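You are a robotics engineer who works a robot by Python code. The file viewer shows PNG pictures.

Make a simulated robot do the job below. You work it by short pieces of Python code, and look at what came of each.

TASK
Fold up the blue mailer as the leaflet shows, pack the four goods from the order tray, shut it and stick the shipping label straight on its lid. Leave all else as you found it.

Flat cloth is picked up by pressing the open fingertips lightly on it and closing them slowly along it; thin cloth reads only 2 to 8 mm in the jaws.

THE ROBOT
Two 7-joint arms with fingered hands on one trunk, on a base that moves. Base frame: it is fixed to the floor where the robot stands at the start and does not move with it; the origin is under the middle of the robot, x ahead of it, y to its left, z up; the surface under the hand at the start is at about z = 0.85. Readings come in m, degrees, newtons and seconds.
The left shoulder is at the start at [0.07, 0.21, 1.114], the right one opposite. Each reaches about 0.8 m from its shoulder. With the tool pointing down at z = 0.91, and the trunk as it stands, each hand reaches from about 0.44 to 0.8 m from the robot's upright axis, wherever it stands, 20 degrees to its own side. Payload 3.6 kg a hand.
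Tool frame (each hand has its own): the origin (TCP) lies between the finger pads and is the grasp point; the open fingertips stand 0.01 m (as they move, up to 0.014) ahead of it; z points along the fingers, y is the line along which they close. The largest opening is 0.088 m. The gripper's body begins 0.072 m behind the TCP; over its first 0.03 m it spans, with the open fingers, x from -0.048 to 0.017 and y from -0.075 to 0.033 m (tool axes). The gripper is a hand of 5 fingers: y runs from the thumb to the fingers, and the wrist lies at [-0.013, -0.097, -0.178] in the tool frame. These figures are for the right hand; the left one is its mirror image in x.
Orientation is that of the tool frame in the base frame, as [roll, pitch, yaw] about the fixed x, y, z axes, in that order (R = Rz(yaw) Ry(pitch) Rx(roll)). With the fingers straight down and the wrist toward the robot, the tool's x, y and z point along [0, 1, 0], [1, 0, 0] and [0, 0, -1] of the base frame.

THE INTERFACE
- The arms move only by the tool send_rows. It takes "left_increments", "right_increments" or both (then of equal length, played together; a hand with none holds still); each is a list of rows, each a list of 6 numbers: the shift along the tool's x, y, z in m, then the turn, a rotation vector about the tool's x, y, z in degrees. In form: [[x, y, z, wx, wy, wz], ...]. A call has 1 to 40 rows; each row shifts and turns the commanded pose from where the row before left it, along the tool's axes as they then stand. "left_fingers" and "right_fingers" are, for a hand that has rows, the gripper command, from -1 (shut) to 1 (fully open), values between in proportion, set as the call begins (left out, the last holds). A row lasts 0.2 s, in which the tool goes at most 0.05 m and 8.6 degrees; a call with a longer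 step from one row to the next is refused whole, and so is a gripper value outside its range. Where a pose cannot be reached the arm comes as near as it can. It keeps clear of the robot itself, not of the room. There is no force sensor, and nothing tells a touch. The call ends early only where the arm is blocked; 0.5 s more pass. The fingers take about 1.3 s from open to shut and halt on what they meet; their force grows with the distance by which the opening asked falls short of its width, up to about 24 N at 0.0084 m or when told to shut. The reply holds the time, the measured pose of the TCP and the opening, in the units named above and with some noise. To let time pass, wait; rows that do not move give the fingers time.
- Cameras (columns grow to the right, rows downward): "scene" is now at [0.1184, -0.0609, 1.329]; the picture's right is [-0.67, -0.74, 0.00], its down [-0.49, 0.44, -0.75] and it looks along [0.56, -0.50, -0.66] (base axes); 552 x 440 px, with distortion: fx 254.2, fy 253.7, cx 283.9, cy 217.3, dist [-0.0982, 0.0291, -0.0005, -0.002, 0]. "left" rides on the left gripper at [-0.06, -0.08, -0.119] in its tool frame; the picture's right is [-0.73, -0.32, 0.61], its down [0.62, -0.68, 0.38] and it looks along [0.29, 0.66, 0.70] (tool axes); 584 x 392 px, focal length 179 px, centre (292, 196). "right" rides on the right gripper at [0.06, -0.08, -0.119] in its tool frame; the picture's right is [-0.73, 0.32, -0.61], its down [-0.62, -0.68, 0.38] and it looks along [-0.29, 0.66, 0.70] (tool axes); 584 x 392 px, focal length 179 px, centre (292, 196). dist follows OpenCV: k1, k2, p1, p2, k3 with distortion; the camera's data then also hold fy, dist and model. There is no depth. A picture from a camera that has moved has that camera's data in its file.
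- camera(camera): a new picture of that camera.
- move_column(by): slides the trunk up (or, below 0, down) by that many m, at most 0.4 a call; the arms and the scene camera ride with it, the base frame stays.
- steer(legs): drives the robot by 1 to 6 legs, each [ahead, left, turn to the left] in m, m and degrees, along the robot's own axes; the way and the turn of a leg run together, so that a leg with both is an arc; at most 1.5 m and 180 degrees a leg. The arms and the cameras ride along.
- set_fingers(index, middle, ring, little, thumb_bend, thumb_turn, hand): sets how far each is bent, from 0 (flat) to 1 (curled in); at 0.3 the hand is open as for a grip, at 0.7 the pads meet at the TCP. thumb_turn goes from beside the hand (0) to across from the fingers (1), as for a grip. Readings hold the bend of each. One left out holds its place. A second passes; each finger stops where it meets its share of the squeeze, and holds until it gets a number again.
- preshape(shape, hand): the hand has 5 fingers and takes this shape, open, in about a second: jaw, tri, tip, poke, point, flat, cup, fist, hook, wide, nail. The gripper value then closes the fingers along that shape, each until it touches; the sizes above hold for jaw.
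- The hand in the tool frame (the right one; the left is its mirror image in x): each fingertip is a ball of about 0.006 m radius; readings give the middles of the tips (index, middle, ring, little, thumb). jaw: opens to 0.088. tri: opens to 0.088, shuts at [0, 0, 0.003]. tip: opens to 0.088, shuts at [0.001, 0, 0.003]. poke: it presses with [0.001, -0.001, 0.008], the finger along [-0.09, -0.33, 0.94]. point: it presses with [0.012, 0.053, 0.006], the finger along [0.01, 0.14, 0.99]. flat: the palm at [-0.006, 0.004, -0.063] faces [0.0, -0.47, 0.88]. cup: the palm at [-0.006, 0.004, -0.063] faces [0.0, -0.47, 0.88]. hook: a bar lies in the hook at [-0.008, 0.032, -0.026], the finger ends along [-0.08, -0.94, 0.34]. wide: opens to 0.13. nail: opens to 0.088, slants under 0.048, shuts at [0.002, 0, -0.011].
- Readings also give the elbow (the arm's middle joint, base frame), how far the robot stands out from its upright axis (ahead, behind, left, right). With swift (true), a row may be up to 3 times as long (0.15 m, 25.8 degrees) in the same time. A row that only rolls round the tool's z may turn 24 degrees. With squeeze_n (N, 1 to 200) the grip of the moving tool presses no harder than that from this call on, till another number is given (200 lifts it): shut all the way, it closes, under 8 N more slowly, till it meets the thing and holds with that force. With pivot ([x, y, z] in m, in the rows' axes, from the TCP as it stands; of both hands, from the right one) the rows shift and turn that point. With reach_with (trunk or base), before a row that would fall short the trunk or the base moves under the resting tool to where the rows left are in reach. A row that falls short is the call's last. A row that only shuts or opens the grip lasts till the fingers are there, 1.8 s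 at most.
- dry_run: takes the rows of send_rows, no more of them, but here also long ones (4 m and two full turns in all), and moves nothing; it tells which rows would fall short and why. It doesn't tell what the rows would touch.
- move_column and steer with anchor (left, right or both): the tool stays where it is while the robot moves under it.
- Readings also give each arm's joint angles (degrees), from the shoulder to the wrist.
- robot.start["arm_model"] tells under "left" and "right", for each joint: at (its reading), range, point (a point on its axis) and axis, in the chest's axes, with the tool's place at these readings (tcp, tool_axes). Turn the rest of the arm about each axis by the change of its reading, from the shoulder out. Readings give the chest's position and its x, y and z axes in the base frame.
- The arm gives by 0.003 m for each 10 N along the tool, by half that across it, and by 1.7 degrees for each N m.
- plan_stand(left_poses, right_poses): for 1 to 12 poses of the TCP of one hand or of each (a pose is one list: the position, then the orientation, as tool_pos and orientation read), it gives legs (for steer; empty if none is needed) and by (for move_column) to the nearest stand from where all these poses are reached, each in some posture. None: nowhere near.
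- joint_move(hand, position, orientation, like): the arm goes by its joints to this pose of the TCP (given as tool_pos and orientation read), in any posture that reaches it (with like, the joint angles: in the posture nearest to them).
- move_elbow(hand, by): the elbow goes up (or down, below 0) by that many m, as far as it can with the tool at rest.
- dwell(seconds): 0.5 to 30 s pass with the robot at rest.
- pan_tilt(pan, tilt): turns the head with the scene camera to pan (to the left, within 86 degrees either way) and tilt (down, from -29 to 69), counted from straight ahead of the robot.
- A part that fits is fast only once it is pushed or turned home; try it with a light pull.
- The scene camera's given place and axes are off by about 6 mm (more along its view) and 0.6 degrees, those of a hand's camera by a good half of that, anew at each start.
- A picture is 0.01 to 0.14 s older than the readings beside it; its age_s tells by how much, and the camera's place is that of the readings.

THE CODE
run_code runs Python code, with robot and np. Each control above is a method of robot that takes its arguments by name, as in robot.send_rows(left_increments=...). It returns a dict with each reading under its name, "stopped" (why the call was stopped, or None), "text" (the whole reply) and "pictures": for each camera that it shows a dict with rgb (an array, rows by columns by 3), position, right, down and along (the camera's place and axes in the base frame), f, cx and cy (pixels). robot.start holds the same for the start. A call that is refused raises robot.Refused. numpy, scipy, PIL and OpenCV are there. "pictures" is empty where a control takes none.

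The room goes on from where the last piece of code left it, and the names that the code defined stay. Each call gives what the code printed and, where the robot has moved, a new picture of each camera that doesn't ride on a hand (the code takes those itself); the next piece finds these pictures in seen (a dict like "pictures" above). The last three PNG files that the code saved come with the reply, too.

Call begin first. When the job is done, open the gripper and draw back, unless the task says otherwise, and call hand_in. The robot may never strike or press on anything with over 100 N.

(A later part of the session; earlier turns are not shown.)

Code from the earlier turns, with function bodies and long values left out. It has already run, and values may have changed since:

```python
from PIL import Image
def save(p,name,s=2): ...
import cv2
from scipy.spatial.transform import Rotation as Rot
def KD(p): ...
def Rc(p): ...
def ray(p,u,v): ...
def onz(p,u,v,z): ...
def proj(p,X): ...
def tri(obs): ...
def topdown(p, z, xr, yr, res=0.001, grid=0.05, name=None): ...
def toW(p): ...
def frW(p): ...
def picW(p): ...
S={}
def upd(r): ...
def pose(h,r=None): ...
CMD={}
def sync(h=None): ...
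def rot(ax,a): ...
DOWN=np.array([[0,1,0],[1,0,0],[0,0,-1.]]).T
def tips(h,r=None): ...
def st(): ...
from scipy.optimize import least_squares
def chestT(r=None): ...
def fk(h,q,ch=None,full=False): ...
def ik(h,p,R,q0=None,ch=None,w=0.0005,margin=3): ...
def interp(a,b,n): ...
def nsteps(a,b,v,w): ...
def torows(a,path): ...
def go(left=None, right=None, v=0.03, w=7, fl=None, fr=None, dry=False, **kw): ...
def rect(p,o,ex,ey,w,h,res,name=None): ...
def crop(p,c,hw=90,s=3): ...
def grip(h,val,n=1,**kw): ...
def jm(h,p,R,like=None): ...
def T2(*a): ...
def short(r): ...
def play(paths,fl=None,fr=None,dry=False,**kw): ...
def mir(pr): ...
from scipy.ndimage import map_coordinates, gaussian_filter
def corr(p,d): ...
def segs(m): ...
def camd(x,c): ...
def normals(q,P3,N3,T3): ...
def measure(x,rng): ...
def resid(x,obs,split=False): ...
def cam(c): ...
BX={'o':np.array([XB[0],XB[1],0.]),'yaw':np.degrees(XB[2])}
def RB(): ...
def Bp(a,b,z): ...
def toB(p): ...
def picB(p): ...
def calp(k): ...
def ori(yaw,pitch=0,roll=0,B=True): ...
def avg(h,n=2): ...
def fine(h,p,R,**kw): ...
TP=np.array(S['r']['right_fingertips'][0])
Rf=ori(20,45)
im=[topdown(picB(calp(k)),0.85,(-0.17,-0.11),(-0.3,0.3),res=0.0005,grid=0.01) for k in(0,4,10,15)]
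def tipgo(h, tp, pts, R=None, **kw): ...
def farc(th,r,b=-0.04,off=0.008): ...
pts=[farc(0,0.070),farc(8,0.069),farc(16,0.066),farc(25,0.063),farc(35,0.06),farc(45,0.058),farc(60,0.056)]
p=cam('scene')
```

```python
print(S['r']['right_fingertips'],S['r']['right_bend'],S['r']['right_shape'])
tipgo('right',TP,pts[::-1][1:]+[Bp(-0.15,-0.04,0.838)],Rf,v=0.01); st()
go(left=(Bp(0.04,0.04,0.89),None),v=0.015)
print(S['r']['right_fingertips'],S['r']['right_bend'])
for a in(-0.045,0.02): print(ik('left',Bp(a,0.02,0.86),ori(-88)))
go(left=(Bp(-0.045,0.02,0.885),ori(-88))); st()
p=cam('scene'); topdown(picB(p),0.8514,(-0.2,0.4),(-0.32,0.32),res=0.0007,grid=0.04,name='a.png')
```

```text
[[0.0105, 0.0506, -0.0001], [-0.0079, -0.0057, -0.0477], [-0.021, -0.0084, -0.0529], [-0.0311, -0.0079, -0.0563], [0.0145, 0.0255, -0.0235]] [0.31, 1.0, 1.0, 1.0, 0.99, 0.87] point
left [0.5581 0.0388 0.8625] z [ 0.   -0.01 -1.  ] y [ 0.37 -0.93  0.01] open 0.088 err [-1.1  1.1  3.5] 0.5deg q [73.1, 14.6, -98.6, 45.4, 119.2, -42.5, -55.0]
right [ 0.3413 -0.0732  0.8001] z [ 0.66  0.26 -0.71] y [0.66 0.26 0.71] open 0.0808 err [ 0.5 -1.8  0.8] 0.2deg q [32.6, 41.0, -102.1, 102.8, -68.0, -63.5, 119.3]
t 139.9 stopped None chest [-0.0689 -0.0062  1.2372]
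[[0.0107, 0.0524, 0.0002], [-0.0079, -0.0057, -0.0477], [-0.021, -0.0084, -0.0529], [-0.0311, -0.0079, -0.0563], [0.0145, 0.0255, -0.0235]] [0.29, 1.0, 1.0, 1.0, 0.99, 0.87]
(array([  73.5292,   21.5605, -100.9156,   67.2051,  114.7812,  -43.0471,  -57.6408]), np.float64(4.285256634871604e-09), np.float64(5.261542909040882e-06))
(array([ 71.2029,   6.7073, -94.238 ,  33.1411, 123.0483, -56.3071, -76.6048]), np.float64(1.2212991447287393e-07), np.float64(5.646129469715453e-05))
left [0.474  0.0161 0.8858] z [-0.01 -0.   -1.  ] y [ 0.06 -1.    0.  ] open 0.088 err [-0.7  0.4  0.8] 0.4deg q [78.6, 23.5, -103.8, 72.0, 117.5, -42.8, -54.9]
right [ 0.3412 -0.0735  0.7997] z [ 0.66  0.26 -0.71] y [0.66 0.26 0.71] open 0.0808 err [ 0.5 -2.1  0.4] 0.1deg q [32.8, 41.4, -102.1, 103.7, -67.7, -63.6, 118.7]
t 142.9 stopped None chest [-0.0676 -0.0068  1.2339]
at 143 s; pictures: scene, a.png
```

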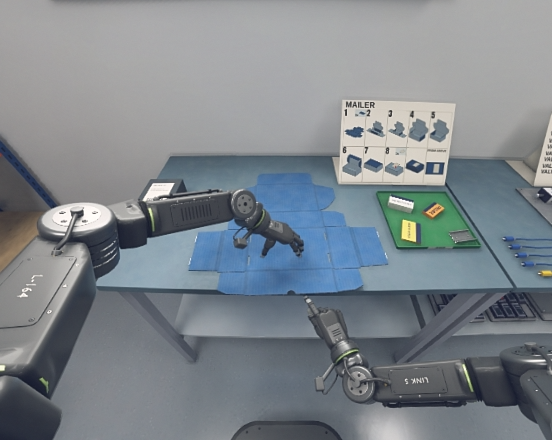

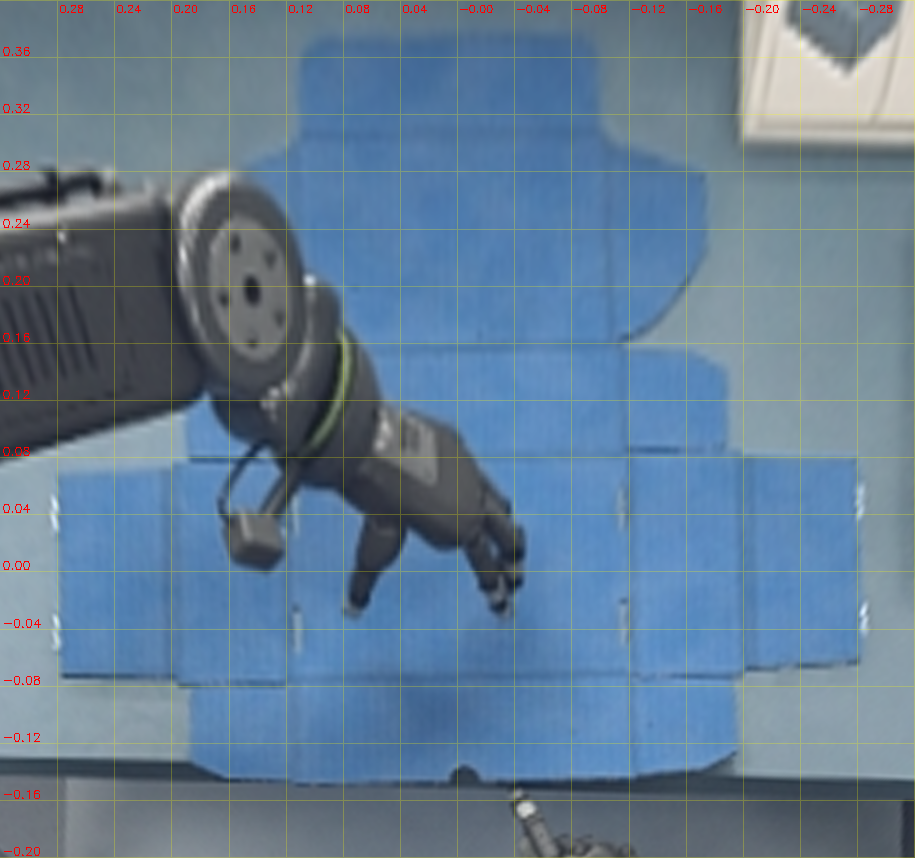

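```python
ZH=0.8507
PAN={'base':(None,None,None,[(-.0765,-.12),(-.0765,.12),(.0765,.12),(.0765,-.12)],[])}
def addp(n,par,pt,out,poly,free): PAN[n]=(par,np.array([*pt,0.]),np.cross([*out,0.],[0,0,1.]),poly,free)
addp('F','base',(-.0765,0),(-1,0),[(-.0765,-.1185),(-.1535,-.1185),(-.1535,-.012),(-.143,0),(-.1535,.012),(-.1535,.1185),(-.0765,.1185)],[1,4])
addp('B','base',(.0765,0),(1,0),[(.0765,-.1185),(.153,-.1185),(.153,.1185),(.0765,.1185)],[])
addp('L','B',(.153,0),(1,0),[(.153,-.11),(.302,-.11),(.302,.11),(.153,.11)],[])
addp('T','L',(.302,0),(1,0),[(.302,-.1047),(.358,-.1047),(.373,-.09),(.373,.09),(.358,.1047),(.302,.1047)],[0,2,4])
for s,k in((1,'l'),(-1,'r')):
    addp('F'+k,'F',(0,s*.1185),(0,s),[(-.080,s*.1185),(-.080,s*.19),(-.136,s*.19),(-.148,s*.166),(-.1515,s*.1185)],[1,2,3])
    addp('B'+k,'B',(0,s*.1185),(0,s),[(.080,s*.1185),(.080,s*.19),(.136,s*.19),(.148,s*.166),(.1515,s*.1185)],[1,2,3])
    addp('D'+k,'L',(0,s*.11),(0,s),[(.155,s*.11),(.160,s*.13),(.180,s*.153),(.215,s*.177),(.273,s*.177),(.294,s*.11)],[2,3,4])
    addp('S'+k,'base',(0,s*.12),(0,s),[(-.078,s*.12),(-.078,s*.199),(.078,s*.199),(.078,s*.12)],[0,2])
    addp('M'+k,'S'+k,(0,s*.199),(0,s),[(-.074,s*.199),(-.074,s*.2055),(.074,s*.2055),(.074,s*.199)],[])
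    addp('I'+k,'M'+k,(0,s*.2055),(0,s),[(-.074,s*.2055),(-.0712,s*.2797),(-.055,s*.2797),(-.052,s*.283),(-.029,s*.283),(-.026,s*.2797),(.026,s*.2797),(.029,s*.283),(.052,s*.283),(.055,s*.2797),(.0712,s*.2797),(.074,s*.2055)],[0,5,10])
ANG={n:0. for n in PAN if n!='base'}
def panT(n,A):
    par,pt,ax,_,_=PAN[n]
    if par is None: return np.eye(3),np.zeros(3)
    R,t=panT(par,A); Ri=Rot.from_rotvec(ax*np.radians(A[n])).as_matrix(); return R@Ri,t+R@(pt-Ri@pt)
def PP(n,a,b,off=0,A=None,bx=None):
    # world point of blank point (a,b) of panel n; off>0 = inner face side
    AA=dict(ANG); AA.update(A or {}); bx=bx or BX
    R,t=panT(n,AA); return bx['o']+[0,0,ZH]+rot('z',bx['yaw'])@(R@np.array([a,b,off])+t)
def overlay(p,c=None,hw=110,s=4,name=None,A=None,draw=True,marks=()):
    if c is None: u0=v0=0; im=Image.fromarray(p['rgb'])
    else:
        u,v=np.round(proj(p,c)).astype(int); hw=(hw,hw) if np.isscalar(hw) else hw; u0,v0=u-hw[0],v-hw[1]; im=Image.fromarray(p['rgb']).crop((u0,v0,u+hw[0],v+hw[1]))
    im=np.array(im.resize((im.width*s,im.height*s),Image.LANCZOS))
    f=lambda X:(proj(p,X)-[u0,v0]+.5)*s-.5
    if draw:
        for n in PAN:
            P=np.array([PP(n,a,b,0,A) for a,b in PAN[n][3]])
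            for i in range(len(P)):
                a,b=P[i],P[(i+1)%len(P)]; m=max(2,int(np.linalg.norm(a-b)/0.006))
                for q in f(np.linspace(a,b,m)):
                    if np.isfinite(q).all() and abs(q).max()<5000: cv2.circle(im,(int(round(q[0])),int(round(q[1]))),1,(255,255,0),-1)
    for X in marks:
        q=f(X)
        if np.isfinite(q).all(): cv2.circle(im,(int(q[0]),int(q[1])),4,(255,0,0),1)
    if name: Image.fromarray(im).save(name); VIEW[name[0]]=(p,u0,v0,s)
    return im
VIEW={}
def px(k,u,v): p,u0,v0,s=VIEW[k]; return p,(u+.5)/s-.5+u0,(v+.5)/s-.5+v0
def setx(x,free,pos):
    bx={'o':BX['o'].copy(),'yaw':BX['yaw']}; i=0
    if pos: bx['o'][:2]+=x[:2]/1000; bx['yaw']+=x[2]; i=3
    return {n:ANG[n]+x[i+j] for j,n in enumerate(free)},bx
def report(free): print('box',BX['o'][:2],round(BX['yaw'],2),{n:round(float(ANG[n]),1) for n in free})
def fitpts(obs,free=(),pos=True):
    # obs: (view,u,v,panel,a,b)
    def f(x):
        A,bx=setx(x,free,pos); return np.concatenate([proj(px(k,u,v)[0],PP(n,a,b,0,A,bx))-px(k,u,v)[1:] for k,u,v,n,a,b in obs]+[x*0.003])
    s=least_squares(f,np.zeros(3*pos+len(free))); A,bx=setx(s.x,free,pos); ANG.update(A); BX.update(bx); report(free); print(np.round(s.fun[:2*len(obs)],1))
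def fitedges(pics,panels,free=(),pos=True,rngs=(5,3,3)):
    E=[]
    for n in panels:
        poly=PAN[n][3]; cen=np.mean(poly,0)
        for i in PAN[n][4]:
            a,b=np.array(poly[i]),np.array(poly[i+1]); d=(b-a)/np.linalg.norm(b-a); nn=np.array([d[1],-d[0]]); nn*=np.sign(nn@(a-cen))
            for t in np.linspace(.15,.85,max(2,int(np.linalg.norm(b-a)/0.01))): E.append((n,a+(b-a)*t,nn,d))
    def pts(A,bx,k=None):
        AA=dict(ANG);AA.update(A); T={n:panT(n,AA) for n in panels}; Rz=rot('z',bx['yaw'])
        return np.array([bx['o']+[0,0,ZH]+Rz@(T[e[0]][0]@np.r_[e[1]+(0 if k is None else .001*e[k]),0]+T[e[0]][1]) for e in E])
    for rng in rngs:
        P3=pts({},BX);N3=(pts({},BX,2)-P3)*1000;T3=(pts({},BX,3)-P3)*1000; obs=[]
        for p in pics:
            Fk=gaussian_filter(p['rgb'][...,2].astype(float)-p['rgb'][...,0],0.5);Gk=p['rgb'][...,1].astype(float); uv,n=normals(p,P3,N3,T3); H,Wd=Fk.shape; s=np.arange(-rng,rng+.01,.25);o=[]
            for i in range(len(uv)):
                if not np.isfinite(uv[i]).all() or not(rng<uv[i,0]<Wd-1-rng and rng<uv[i,1]<H-1-rng): continue
                q=uv[i]+s[:,None]*n[i]; f=map_coordinates(Fk,[q[:,1],q[:,0]],order=1); g=map_coordinates(Gk,[q[:,1],q[:,0]],order=1); hi=f[:4].mean();lo=f[-4:].mean()
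                if hi<55 or hi-lo<25 or g[-4:].mean()<75: continue
                j=np.argmax(f<(hi+lo)/2)
                if j: o.append((i,*(uv[i]+(s[j-1]+.25*(f[j-1]-(hi+lo)/2)/(f[j-1]-f[j]))*n[i]),*n[i]))
            obs.append(np.array(o).reshape(-1,5))
        def f(x):
            A,bx=setx(x,free,pos); P=pts(A,bx)
            return np.concatenate([np.sum((proj(p,P[o[:,0].astype(int)])-o[:,1:3])*o[:,3:5],1) for p,o in zip(pics,obs)]+[x*0.02])
        s=least_squares(f,np.zeros(3*pos+len(free)),loss='soft_l1',f_scale=0.5); A,bx=setx(s.x,free,pos); ANG.update(A); BX.update(bx)
    report(free); print([len(o) for o in obs],round(float(np.std(s.fun)),2))
pl=cam('left')
fitedges([p,pl],['F','Fl','Fr','Il','Ir','Br','Dr','T'],['F'])
overlay(p,Bp(0.05,0,0.87),(120,100),4,'a.png');
```

```text
box [ 0.5238 -0.0043] 2.6 {'F': 6.0}
[121, 36] 0.17
at 143 s; pictures: a.png
```

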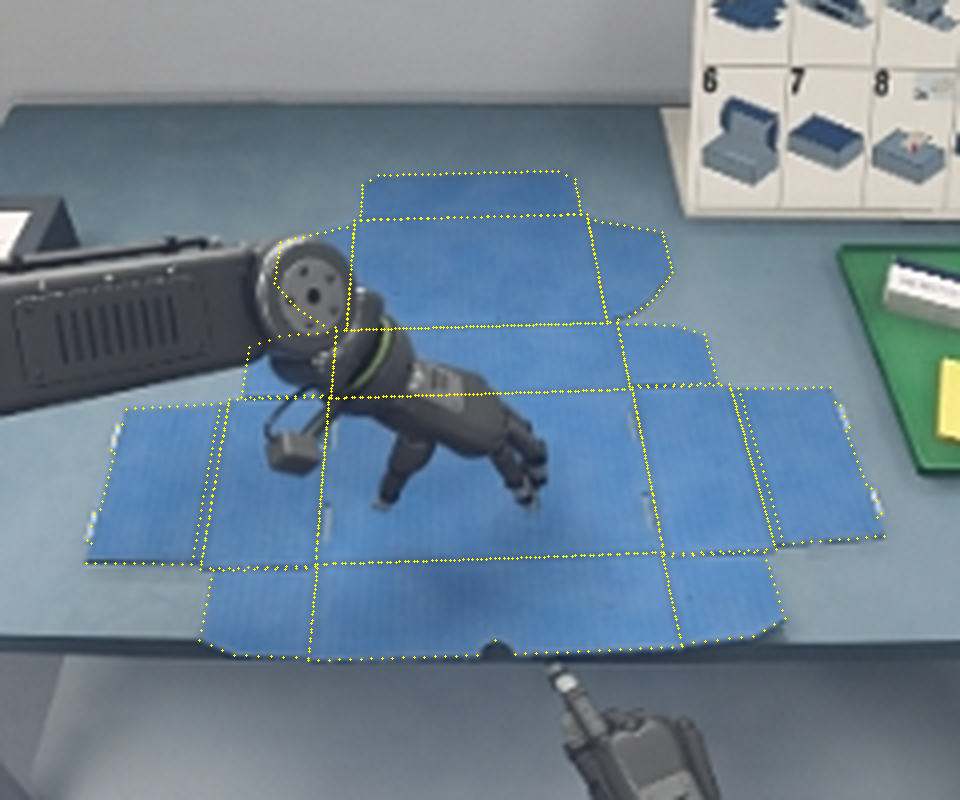

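```python
fine('left',Bp(-0.047,0.0,0.875),ori(-90)); go(left=(Bp(-0.047,0.0,0.858),None),v=0.006)
TP=np.array([0.0107,0.0524,0.0002])
Rf=ori(20,45); CMD['right']=avg('right')
bb=-0.028
tipgo('right',TP,[Bp(-0.156,bb,0.842)],Rf,v=0.01)
pts=[farc(2,0.072,bb),farc(10,0.070,bb),farc(18,0.067,bb),farc(28,0.065,bb),farc(40,0.063,bb),farc(55,0.062,bb)]
tipgo('right',TP,pts,Rf,v=0.006); st(); print(S['r']['right_fingertips'][0])
p=cam('scene'); overlay(p,Bp(0.0,0,0.87),(120,90),4,'a.png',A={'F':55}); save(cam('right'),'b.png')
```

```text
left [ 0.4815 -0.0074  0.8614] z [ 0.01 -0.01 -1.  ] y [ 0.05 -1.    0.01] open 0.0881 err [ 4.6 -0.9  3.4] 0.8deg q [74.1, 18.3, -101.8, 64.4, 116.9, -42.3, -58.6]
right [ 0.3778 -0.0595  0.8595] z [ 0.65  0.27 -0.71] y [0.65 0.28 0.71] open 0.0808 err [ 1.4  2.3 -0.3] 0.2deg q [40.0, 43.5, -99.6, 112.0, -57.5, -59.9, 110.6]
t 151.5 stopped None chest [-0.069  -0.005   1.2373]
[0.0123, 0.052, 0.0]
at 152 s; pictures: scene, a.png, b.png
```

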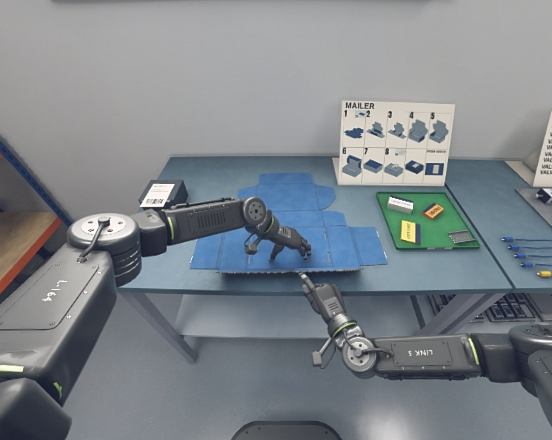

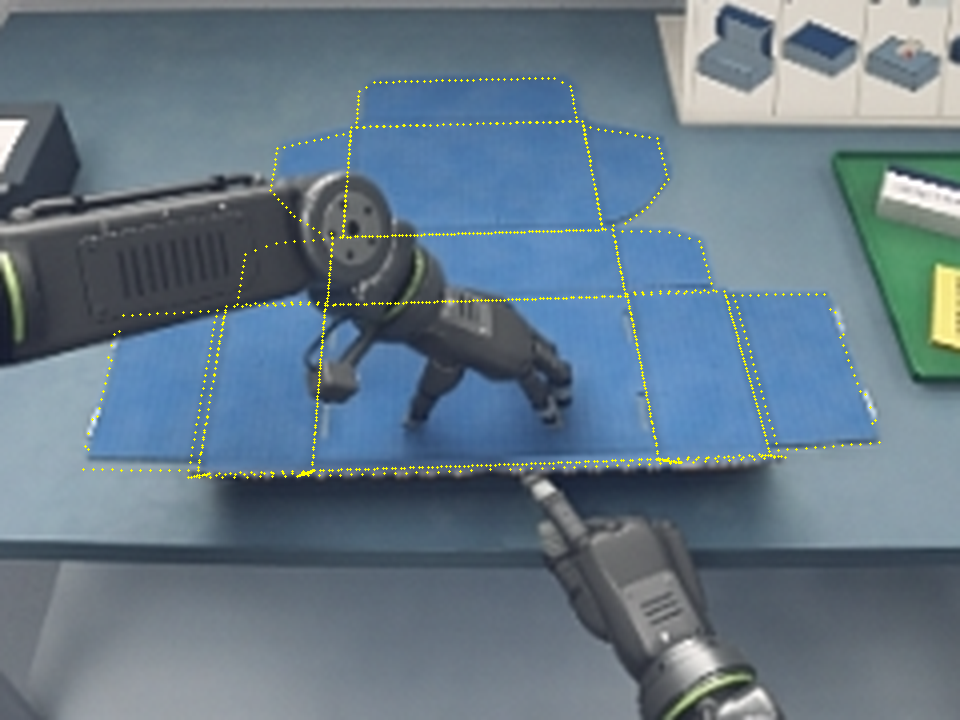

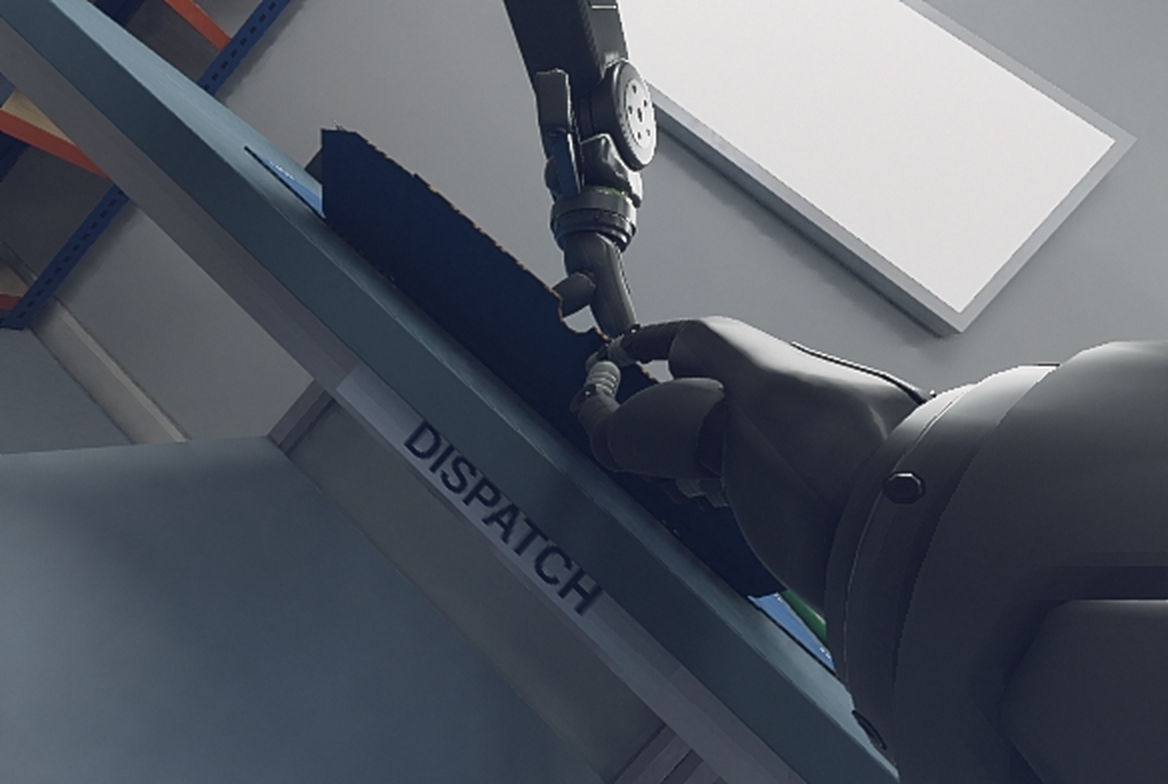

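```python
pts=[farc(65,0.063,bb),farc(75,0.064,bb),farc(85,0.064,bb),farc(95,0.064,bb)]
tipgo('right',TP,pts,Rf,v=0.006); st(); print(S['r']['right_fingertips'][0])
p=cam('scene'); fitedges([p],['Il','Ir','Br','Dr','T']); 
overlay(p,Bp(0.0,0,0.87),(120,90),4,'a.png',A={'F':90})
tipgo('right',TP,[farc(80,0.064,bb,0.012),farc(60,0.064,bb,0.012),farc(45,0.064,bb,0.02),Bp(-0.19,bb,0.89)],Rf,v=0.012); st()
p=cam('scene');pr=cam('right'); fitedges([p],['Il','Ir','Br','Dr','T']); 
overlay(p,Bp(0.0,0,0.87),(120,90),4,'b.png',A={'F':60}); overlay(pr,None,s=2,name='c.png',A={'F':60});
```

```text
left [ 0.481  -0.007   0.8611] z [ 0.01 -0.01 -1.  ] y [ 0.05 -1.    0.01] open 0.0872 err [ 4.2 -0.6  3.1] 0.7deg q [74.1, 18.3, -101.8, 64.4, 116.9, -42.4, -58.6]
right [ 0.4155 -0.0587  0.8776] z [ 0.65  0.27 -0.71] y [0.65 0.28 0.71] open 0.0808 err [-0.5  1.3 -0.4] 0.3deg q [43.6, 42.9, -96.4, 109.9, -52.5, -55.2, 109.6]
t 153.8 stopped None chest [-0.0692 -0.0049  1.2373]
[0.0113, 0.0538, -0.0031]
box [ 0.5322 -0.0049] 1.59 {}
[85] 0.15
left [ 0.4813 -0.0069  0.8613] z [ 0.01 -0.01 -1.  ] y [ 0.05 -1.    0.01] open 0.0874 err [ 4.5 -0.4  3.3] 0.8deg q [74.1, 18.4, -101.8, 64.4, 116.9, -42.4, -58.6]
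right [ 0.3141 -0.0611  0.8526] z [ 0.65  0.27 -0.71] y [0.65 0.27 0.71] open 0.0001 err [ 1.3  1.2 -0.5] 0.0deg q [34.0, 45.1, -103.1, 117.6, -64.0, -66.9, 108.8]
t 156.7 stopped None chest [-0.0691 -0.0049  1.2368]
box [ 0.5321 -0.0049] 1.58 {}
[85] 0.15
at 157 s; pictures: scene, a.png, b.png, c.png
```

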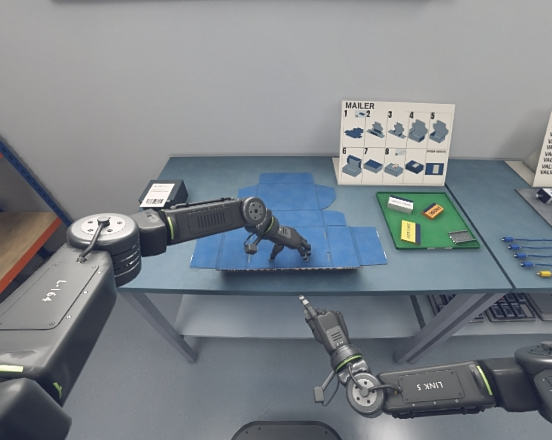

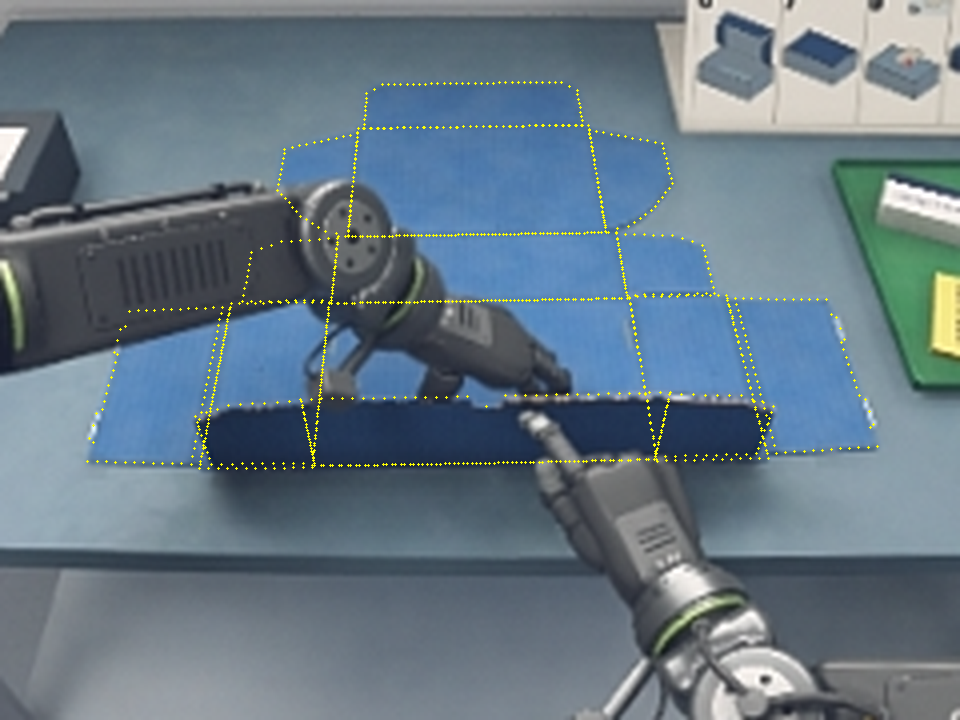

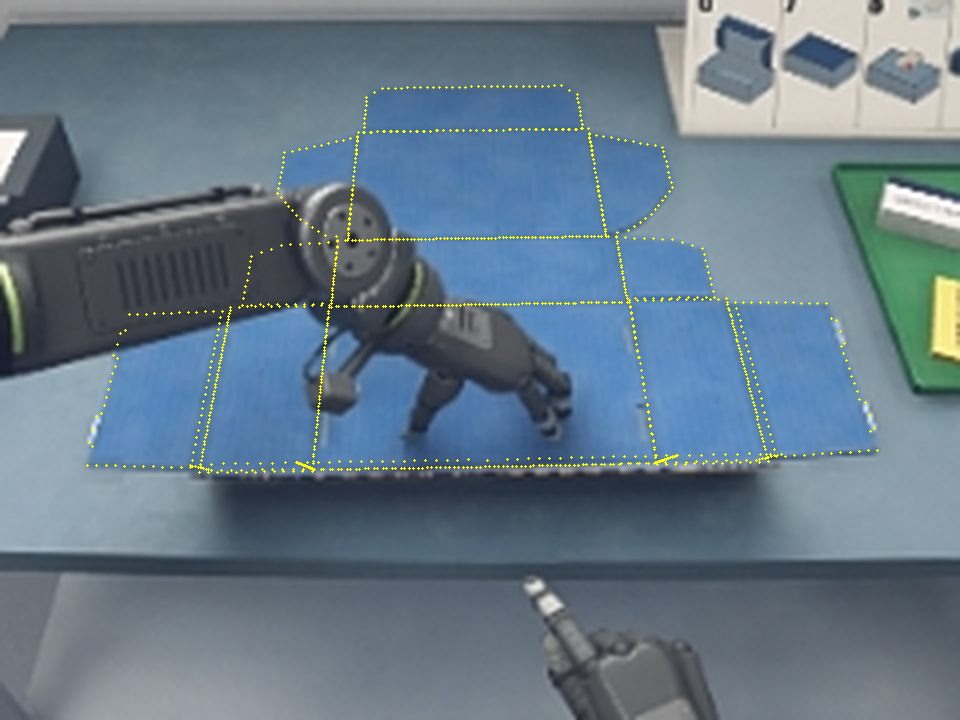

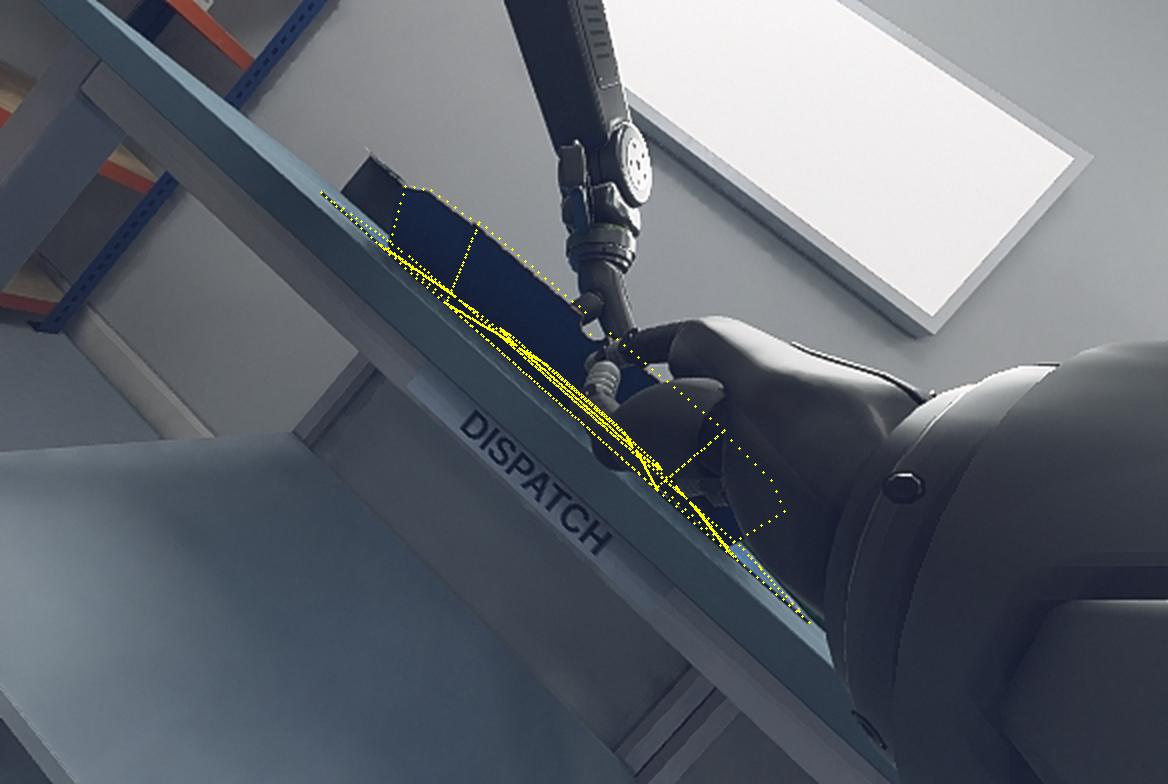

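```python
ANG['F']=54
go(left=(CMD['left'][0]+[0.003,0,0.02],None),v=0.008)
Rf=ori(25,30)
tipgo('right',TP,[Bp(-0.16,bb,0.90)],Rf)
upd(robot.steer(legs=[[0.04,0,0]],anchor='both')); sync()
fine('left',Bp(0.018,0.0,0.878),ori(-88)); 
fitedges([cam('scene')],['Il','Ir','Br','Dr','T'])
go(left=(Bp(0.018,0.0,0.857),None),v=0.006)
CMD['right']=avg('right')
pts=[farc(45,0.064,bb,0.012)]+[farc(t,0.065,bb) for t in(55,70,85,100,115,125,135)]
tipgo('right',TP,pts,Rf,v=0.008); st(); print(S['r']['right_fingertips'][0])
p=cam('scene'); fitedges([p],['Il','Ir','Br','Dr','T']); 
overlay(p,Bp(0.0,0,0.87),(120,90),4,'a.png',A={'F':135}); overlay(cam('left'),None,s=2,name='b.png',A={'F':135});
```

```text
box [ 0.5321 -0.005 ] 1.59 {}
[89] 0.17
left [ 0.5453 -0.0042  0.8604] z [ 0.01 -0.02 -1.  ] y [ 0.06 -1.    0.02] open 0.081 err [-4.8  0.4  3.4] 1.3deg q [72.6, 14.2, -98.6, 53.3, 120.3, -46.8, -65.5]
right [ 0.4608 -0.0626  0.8765] z [ 0.45  0.23 -0.86] y [0.77 0.39 0.5 ] open 0.0001 err [-0.   1.3  0.4] 0.4deg q [52.5, 45.1, -96.9, 113.4, -24.9, -47.0, 94.2]
t 171.3 stopped None chest [-0.0297 -0.0038  1.2362]
[0.0123, 0.0544, -0.0001]
box [ 0.5321 -0.005 ] 1.6 {}
[92] 0.16
at 172 s; pictures: scene, a.png, b.png
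```

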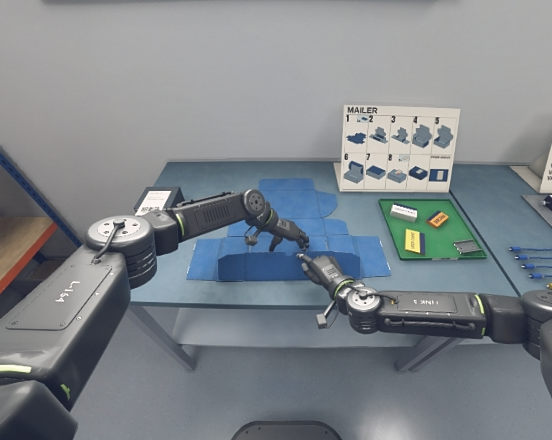

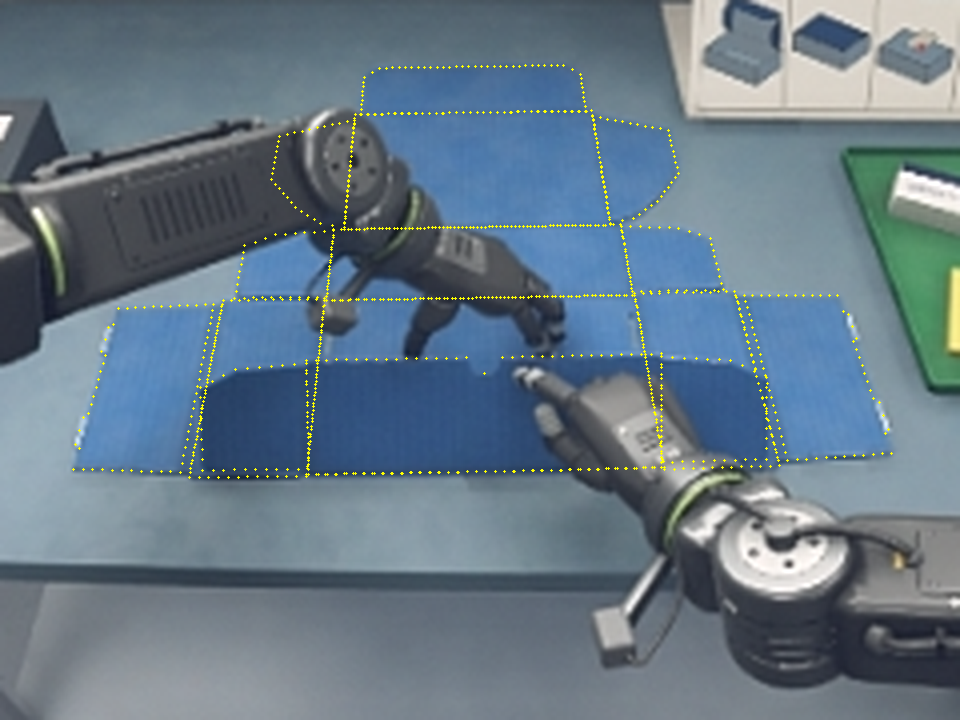

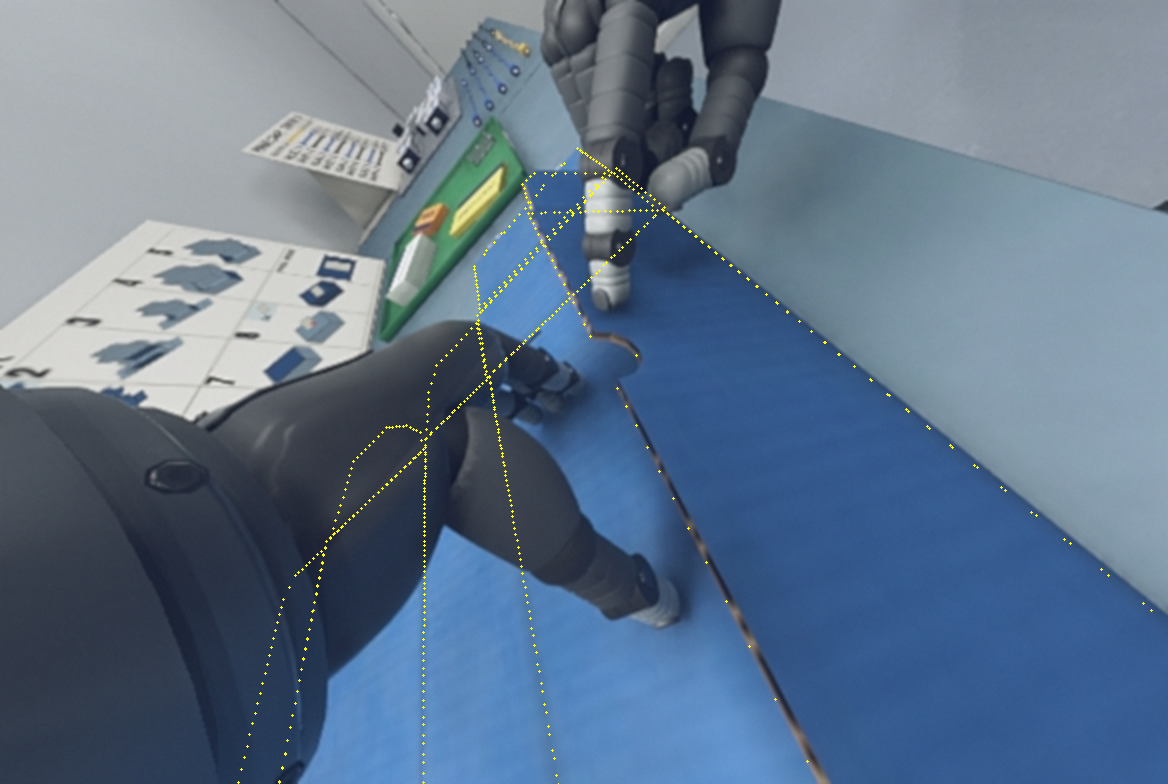

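```python
tipgo('right',TP,[farc(t,0.065,bb,0.012) for t in(120,100,80)]+[Bp(-0.14,bb,0.93)],Rf,v=0.012)
upd(robot.dwell(seconds=2))
p=cam('scene'); pl=cam('left'); ANG['F']=90
overlay(p,Bp(0.0,0,0.87),(120,90),4,'a.png'); overlay(pl,None,s=2,name='b.png');
```

```text
at 178 s; pictures: scene, a.png, b.png
```

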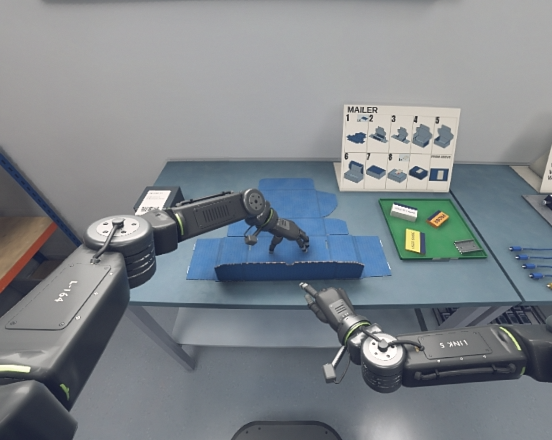

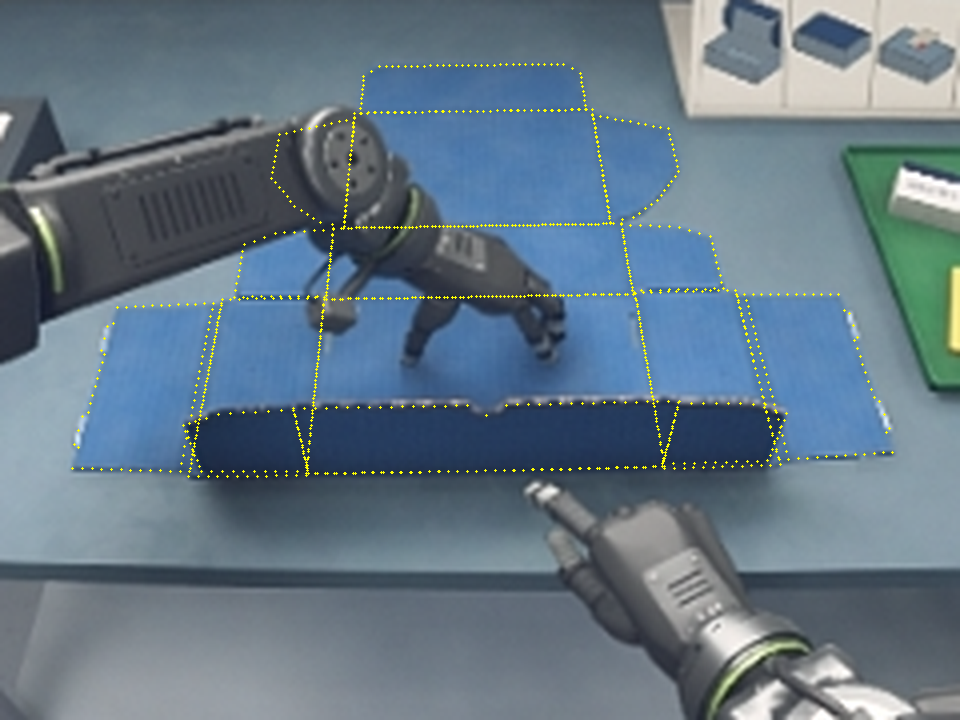

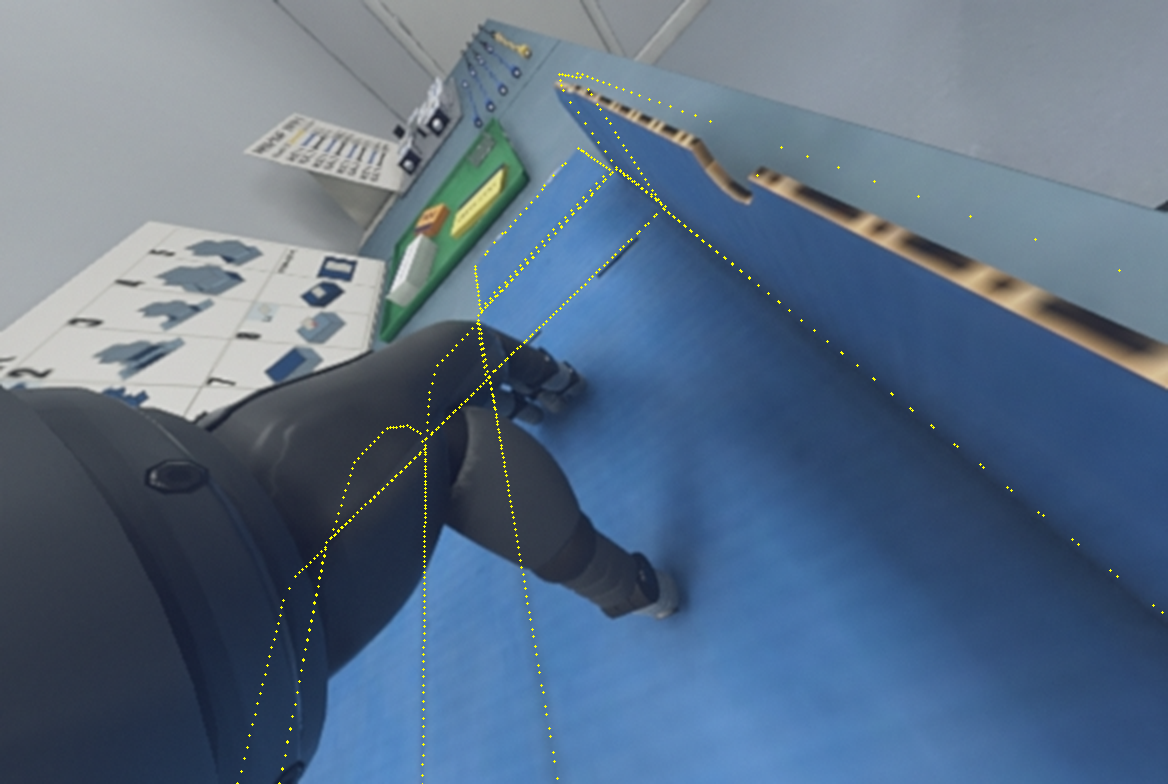

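```python
fitpts([('b',692,140,'F',-.1535,-.0105),('b',757,175,'F',-.1535,.0105)],['F'],pos=False)
SEEDS=[[80,30,-90,80,100,-50,-30],[30,30,-60,100,30,-30,30],[100,60,-90,100,100,-60,0],[40,40,-100,100,-60,-60,110]]
def bestik(h,p,R,ch=None,margin=5,seeds=None):
    b=None
    for q0 in (seeds or SEEDS):
        q,e1,e2=ik(h,p,R,q0,ch,margin=margin); c=e1*1000+e2
        if b is None or c<b[0]: b=(c,q)
        if c<0.3: break
    return b
def chest(x,y,yaw,z): return np.array([x,y,z]),rot('z',yaw)
TF=np.array([-0.0088,0.082,-0.01])
def tpose(tip,R,tp): return np.array(tip)-R@tp,R
PLs=[(Bp(-0.074,0,0.90),ori(0)),(Bp(-0.06,0,1.02),ori(0,5)),(Bp(0.02,0,0.86),ori(-90)),(Bp(-0.04,0,0.86),ori(-90))]
PRs=[tpose(Bp(0.18,-0.10,0.86),ori(80,13),TF),tpose(Bp(0.09,-0.10,0.95),ori(95,13),TF),tpose(Bp(0.04,-0.10,0.91),ori(95,5),TF)]
for c in [(0.05,-0.05,0,1.2),(0.08,-0.05,0,1.22),(0.05,-0.08,15,1.22),(0.02,-0.12,25,1.22),(0.08,-0.05,15,1.28),(0.05,-0.0,15,1.22)]:
    ch=chest(*c); print(c,[round(bestik('left',*p_,ch)[0],1) for p_ in PLs],[round(bestik('right',*p_,ch)[0],1) for p_ in PRs])
```

```text
box [ 0.5321 -0.005 ] 1.6 {'F': 93.8}
[ 1.2  1.2 -3.2 -3.2]
(0.05, -0.05, 0, 1.2) [np.float64(0.0), np.float64(0.0), np.float64(0.0), np.float64(0.0)] [np.float64(4.9), np.float64(0.0), np.float64(0.0)]
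(0.08, -0.05, 0, 1.22) [np.float64(0.0), np.float64(0.0), np.float64(0.0), np.float64(0.0)] [np.float64(0.0), np.float64(0.0), np.float64(0.0)]
(0.05, -0.08, 15, 1.22) [np.float64(0.0), np.float64(0.0), np.float64(0.0), np.float64(0.0)] [np.float64(0.0), np.float64(0.0), np.float64(0.0)]
(0.02, -0.12, 25, 1.22) [np.float64(0.0), np.float64(0.0), np.float64(0.0), np.float64(0.0)] [np.float64(0.0), np.float64(0.0), np.float64(0.0)]
(0.08, -0.05, 15, 1.28) [np.float64(0.0), np.float64(0.0), np.float64(0.0), np.float64(0.0)] [np.float64(0.0), np.float64(0.0), np.float64(0.0)]
(0.05, -0.0, 15, 1.22) [np.float64(0.0), np.float64(0.0), np.float64(0.0), np.float64(0.0)] [np.float64(0.0), np.float64(0.0), np.float64(0.0)]
at 178 s; pictures: none, as the robot has not moved
```

```python
go(left=(CMD['left'][0]+[0,0,0.03],None),v=0.01)
go(left=(Bp(-0.04,0.03,1.02),ori(-40)),right=(Bp(-0.12,-0.15,1.02),ori(40,15)))
go(right=(Bp(-0.0,-0.22,1.03),ori(60,13)))
upd(robot.steer(legs=[[0.11,-0.045,0]])); sync()
upd(robot.preshape(shape='flat',hand='right')); print(S['r']['right_fingertips'])
upd(robot.pan_tilt(pan=5,tilt=50))
go(left=(Bp(-0.074,0.0,0.99),ori(0)),fl=0.2); 
tipgo('right',TF,[Bp(0.17,-0.215,0.96)],ori(80,13)); st()
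p=cam('scene'); fitedges([p],['Il','Ir','Br','Bl','Dr','Dl','T']); overlay(p,Bp(0.0,-0.05,0.87),(180,130),3,'a.png');
```

```text
[[0.0103, 0.0788, -0.0177], [-0.0117, 0.0822, -0.0099], [-0.0278, 0.0729, -0.0124], [-0.0467, 0.0559, -0.0237], [0.0349, 0.0473, -0.0384]]
left [ 0.4582 -0.006   0.9893] z [-0.  0. -1.] y [1.   0.03 0.  ] open 0.052 err [ 0.   1.1 -0.7] 0.1deg q [108.1, 20.5, -121.5, 138.6, 49.6, -81.2, 127.6]
right [ 0.6861 -0.2905  0.9333] z [ 0.03  0.22 -0.97] y [0.14 0.96 0.22] open 0.0001 err [-1.9  0.2  1.5] 0.2deg q [75.1, 41.7, -92.0, 50.1, 141.8, -66.3, -92.1]
t 191.1 stopped None chest [ 0.0859 -0.0501  1.2346]
box [ 0.5319 -0.005 ] 1.55 {}
[102] 0.19
at 191 s; pictures: scene, a.png
```

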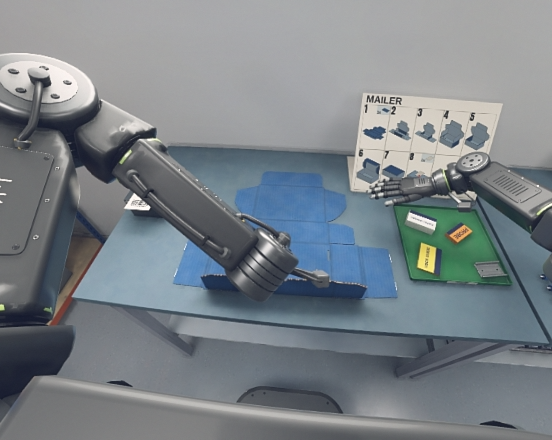

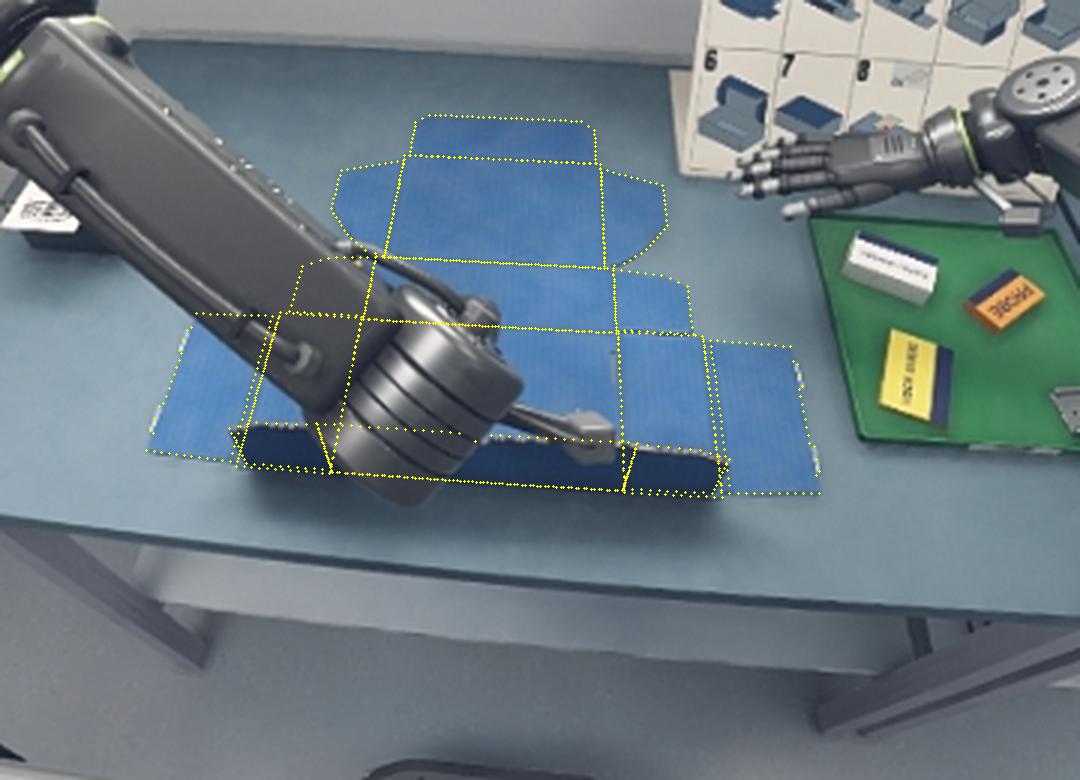

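```python
TF=np.array(S['r']['right_fingertips'][1])
print(bestik('right',*tpose(Bp(0.195,-0.09,0.862),ori(88,15),TF),seeds=[S['r']['right_joint angles']]))
tipgo('right',TF,[Bp(0.195,-0.215,0.90)],ori(88,15))
fine('left',Bp(-0.0735,0.0,0.95),ori(0))
go(left=(Bp(-0.0735,0.0,0.90),ori(0)),v=0.015)
r=grip('left',-1,squeeze_n=15); print(r['left_opening'])
go(left=[(Bp(-0.070,0.0,0.93),ori(0)),(Bp(-0.045,0.0,1.01),ori(0,0))],v=0.01); st()
p=cam('scene'); overlay(p,Bp(0.0,-0.05,0.87),(180,130),3,'a.png',draw=False); save(cam('right'),'b.png')
```

```text
(np.float64(15.660126212313187), array([  65.3172,    9.8989,  -94.1731,   11.1234,  148.9415,  -64.9616, -110.7791]))
SHORT [('right hand out of reach, approached as far as the arm can', 'row 2 (row 2: joint 5, 6 at its end (1 is at the shoulder); short by 0.019 m and 2.0 degrees)')]
0.0002
left [ 0.4856 -0.0065  1.0113] z [-0.  0. -1.] y [1.   0.03 0.  ] open 0.0002 err [-1.3 -0.3  1.3] 0.1deg q [117.9, 18.6, -125.9, 134.3, 55.3, -70.8, 125.8]
right [ 0.7002 -0.2936  0.9   ] z [ 0.02  0.24 -0.97] y [0.09 0.97 0.24] open 0.0001 err [-0.4 -1.6 -0.4] 0.0deg q [73.7, 23.4, -109.7, 14.3, 163.6, -80.9, -109.6]
t 202.4 stopped None chest [ 0.0851 -0.0494  1.236 ]
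at 202 s; pictures: scene, a.png, b.png
```

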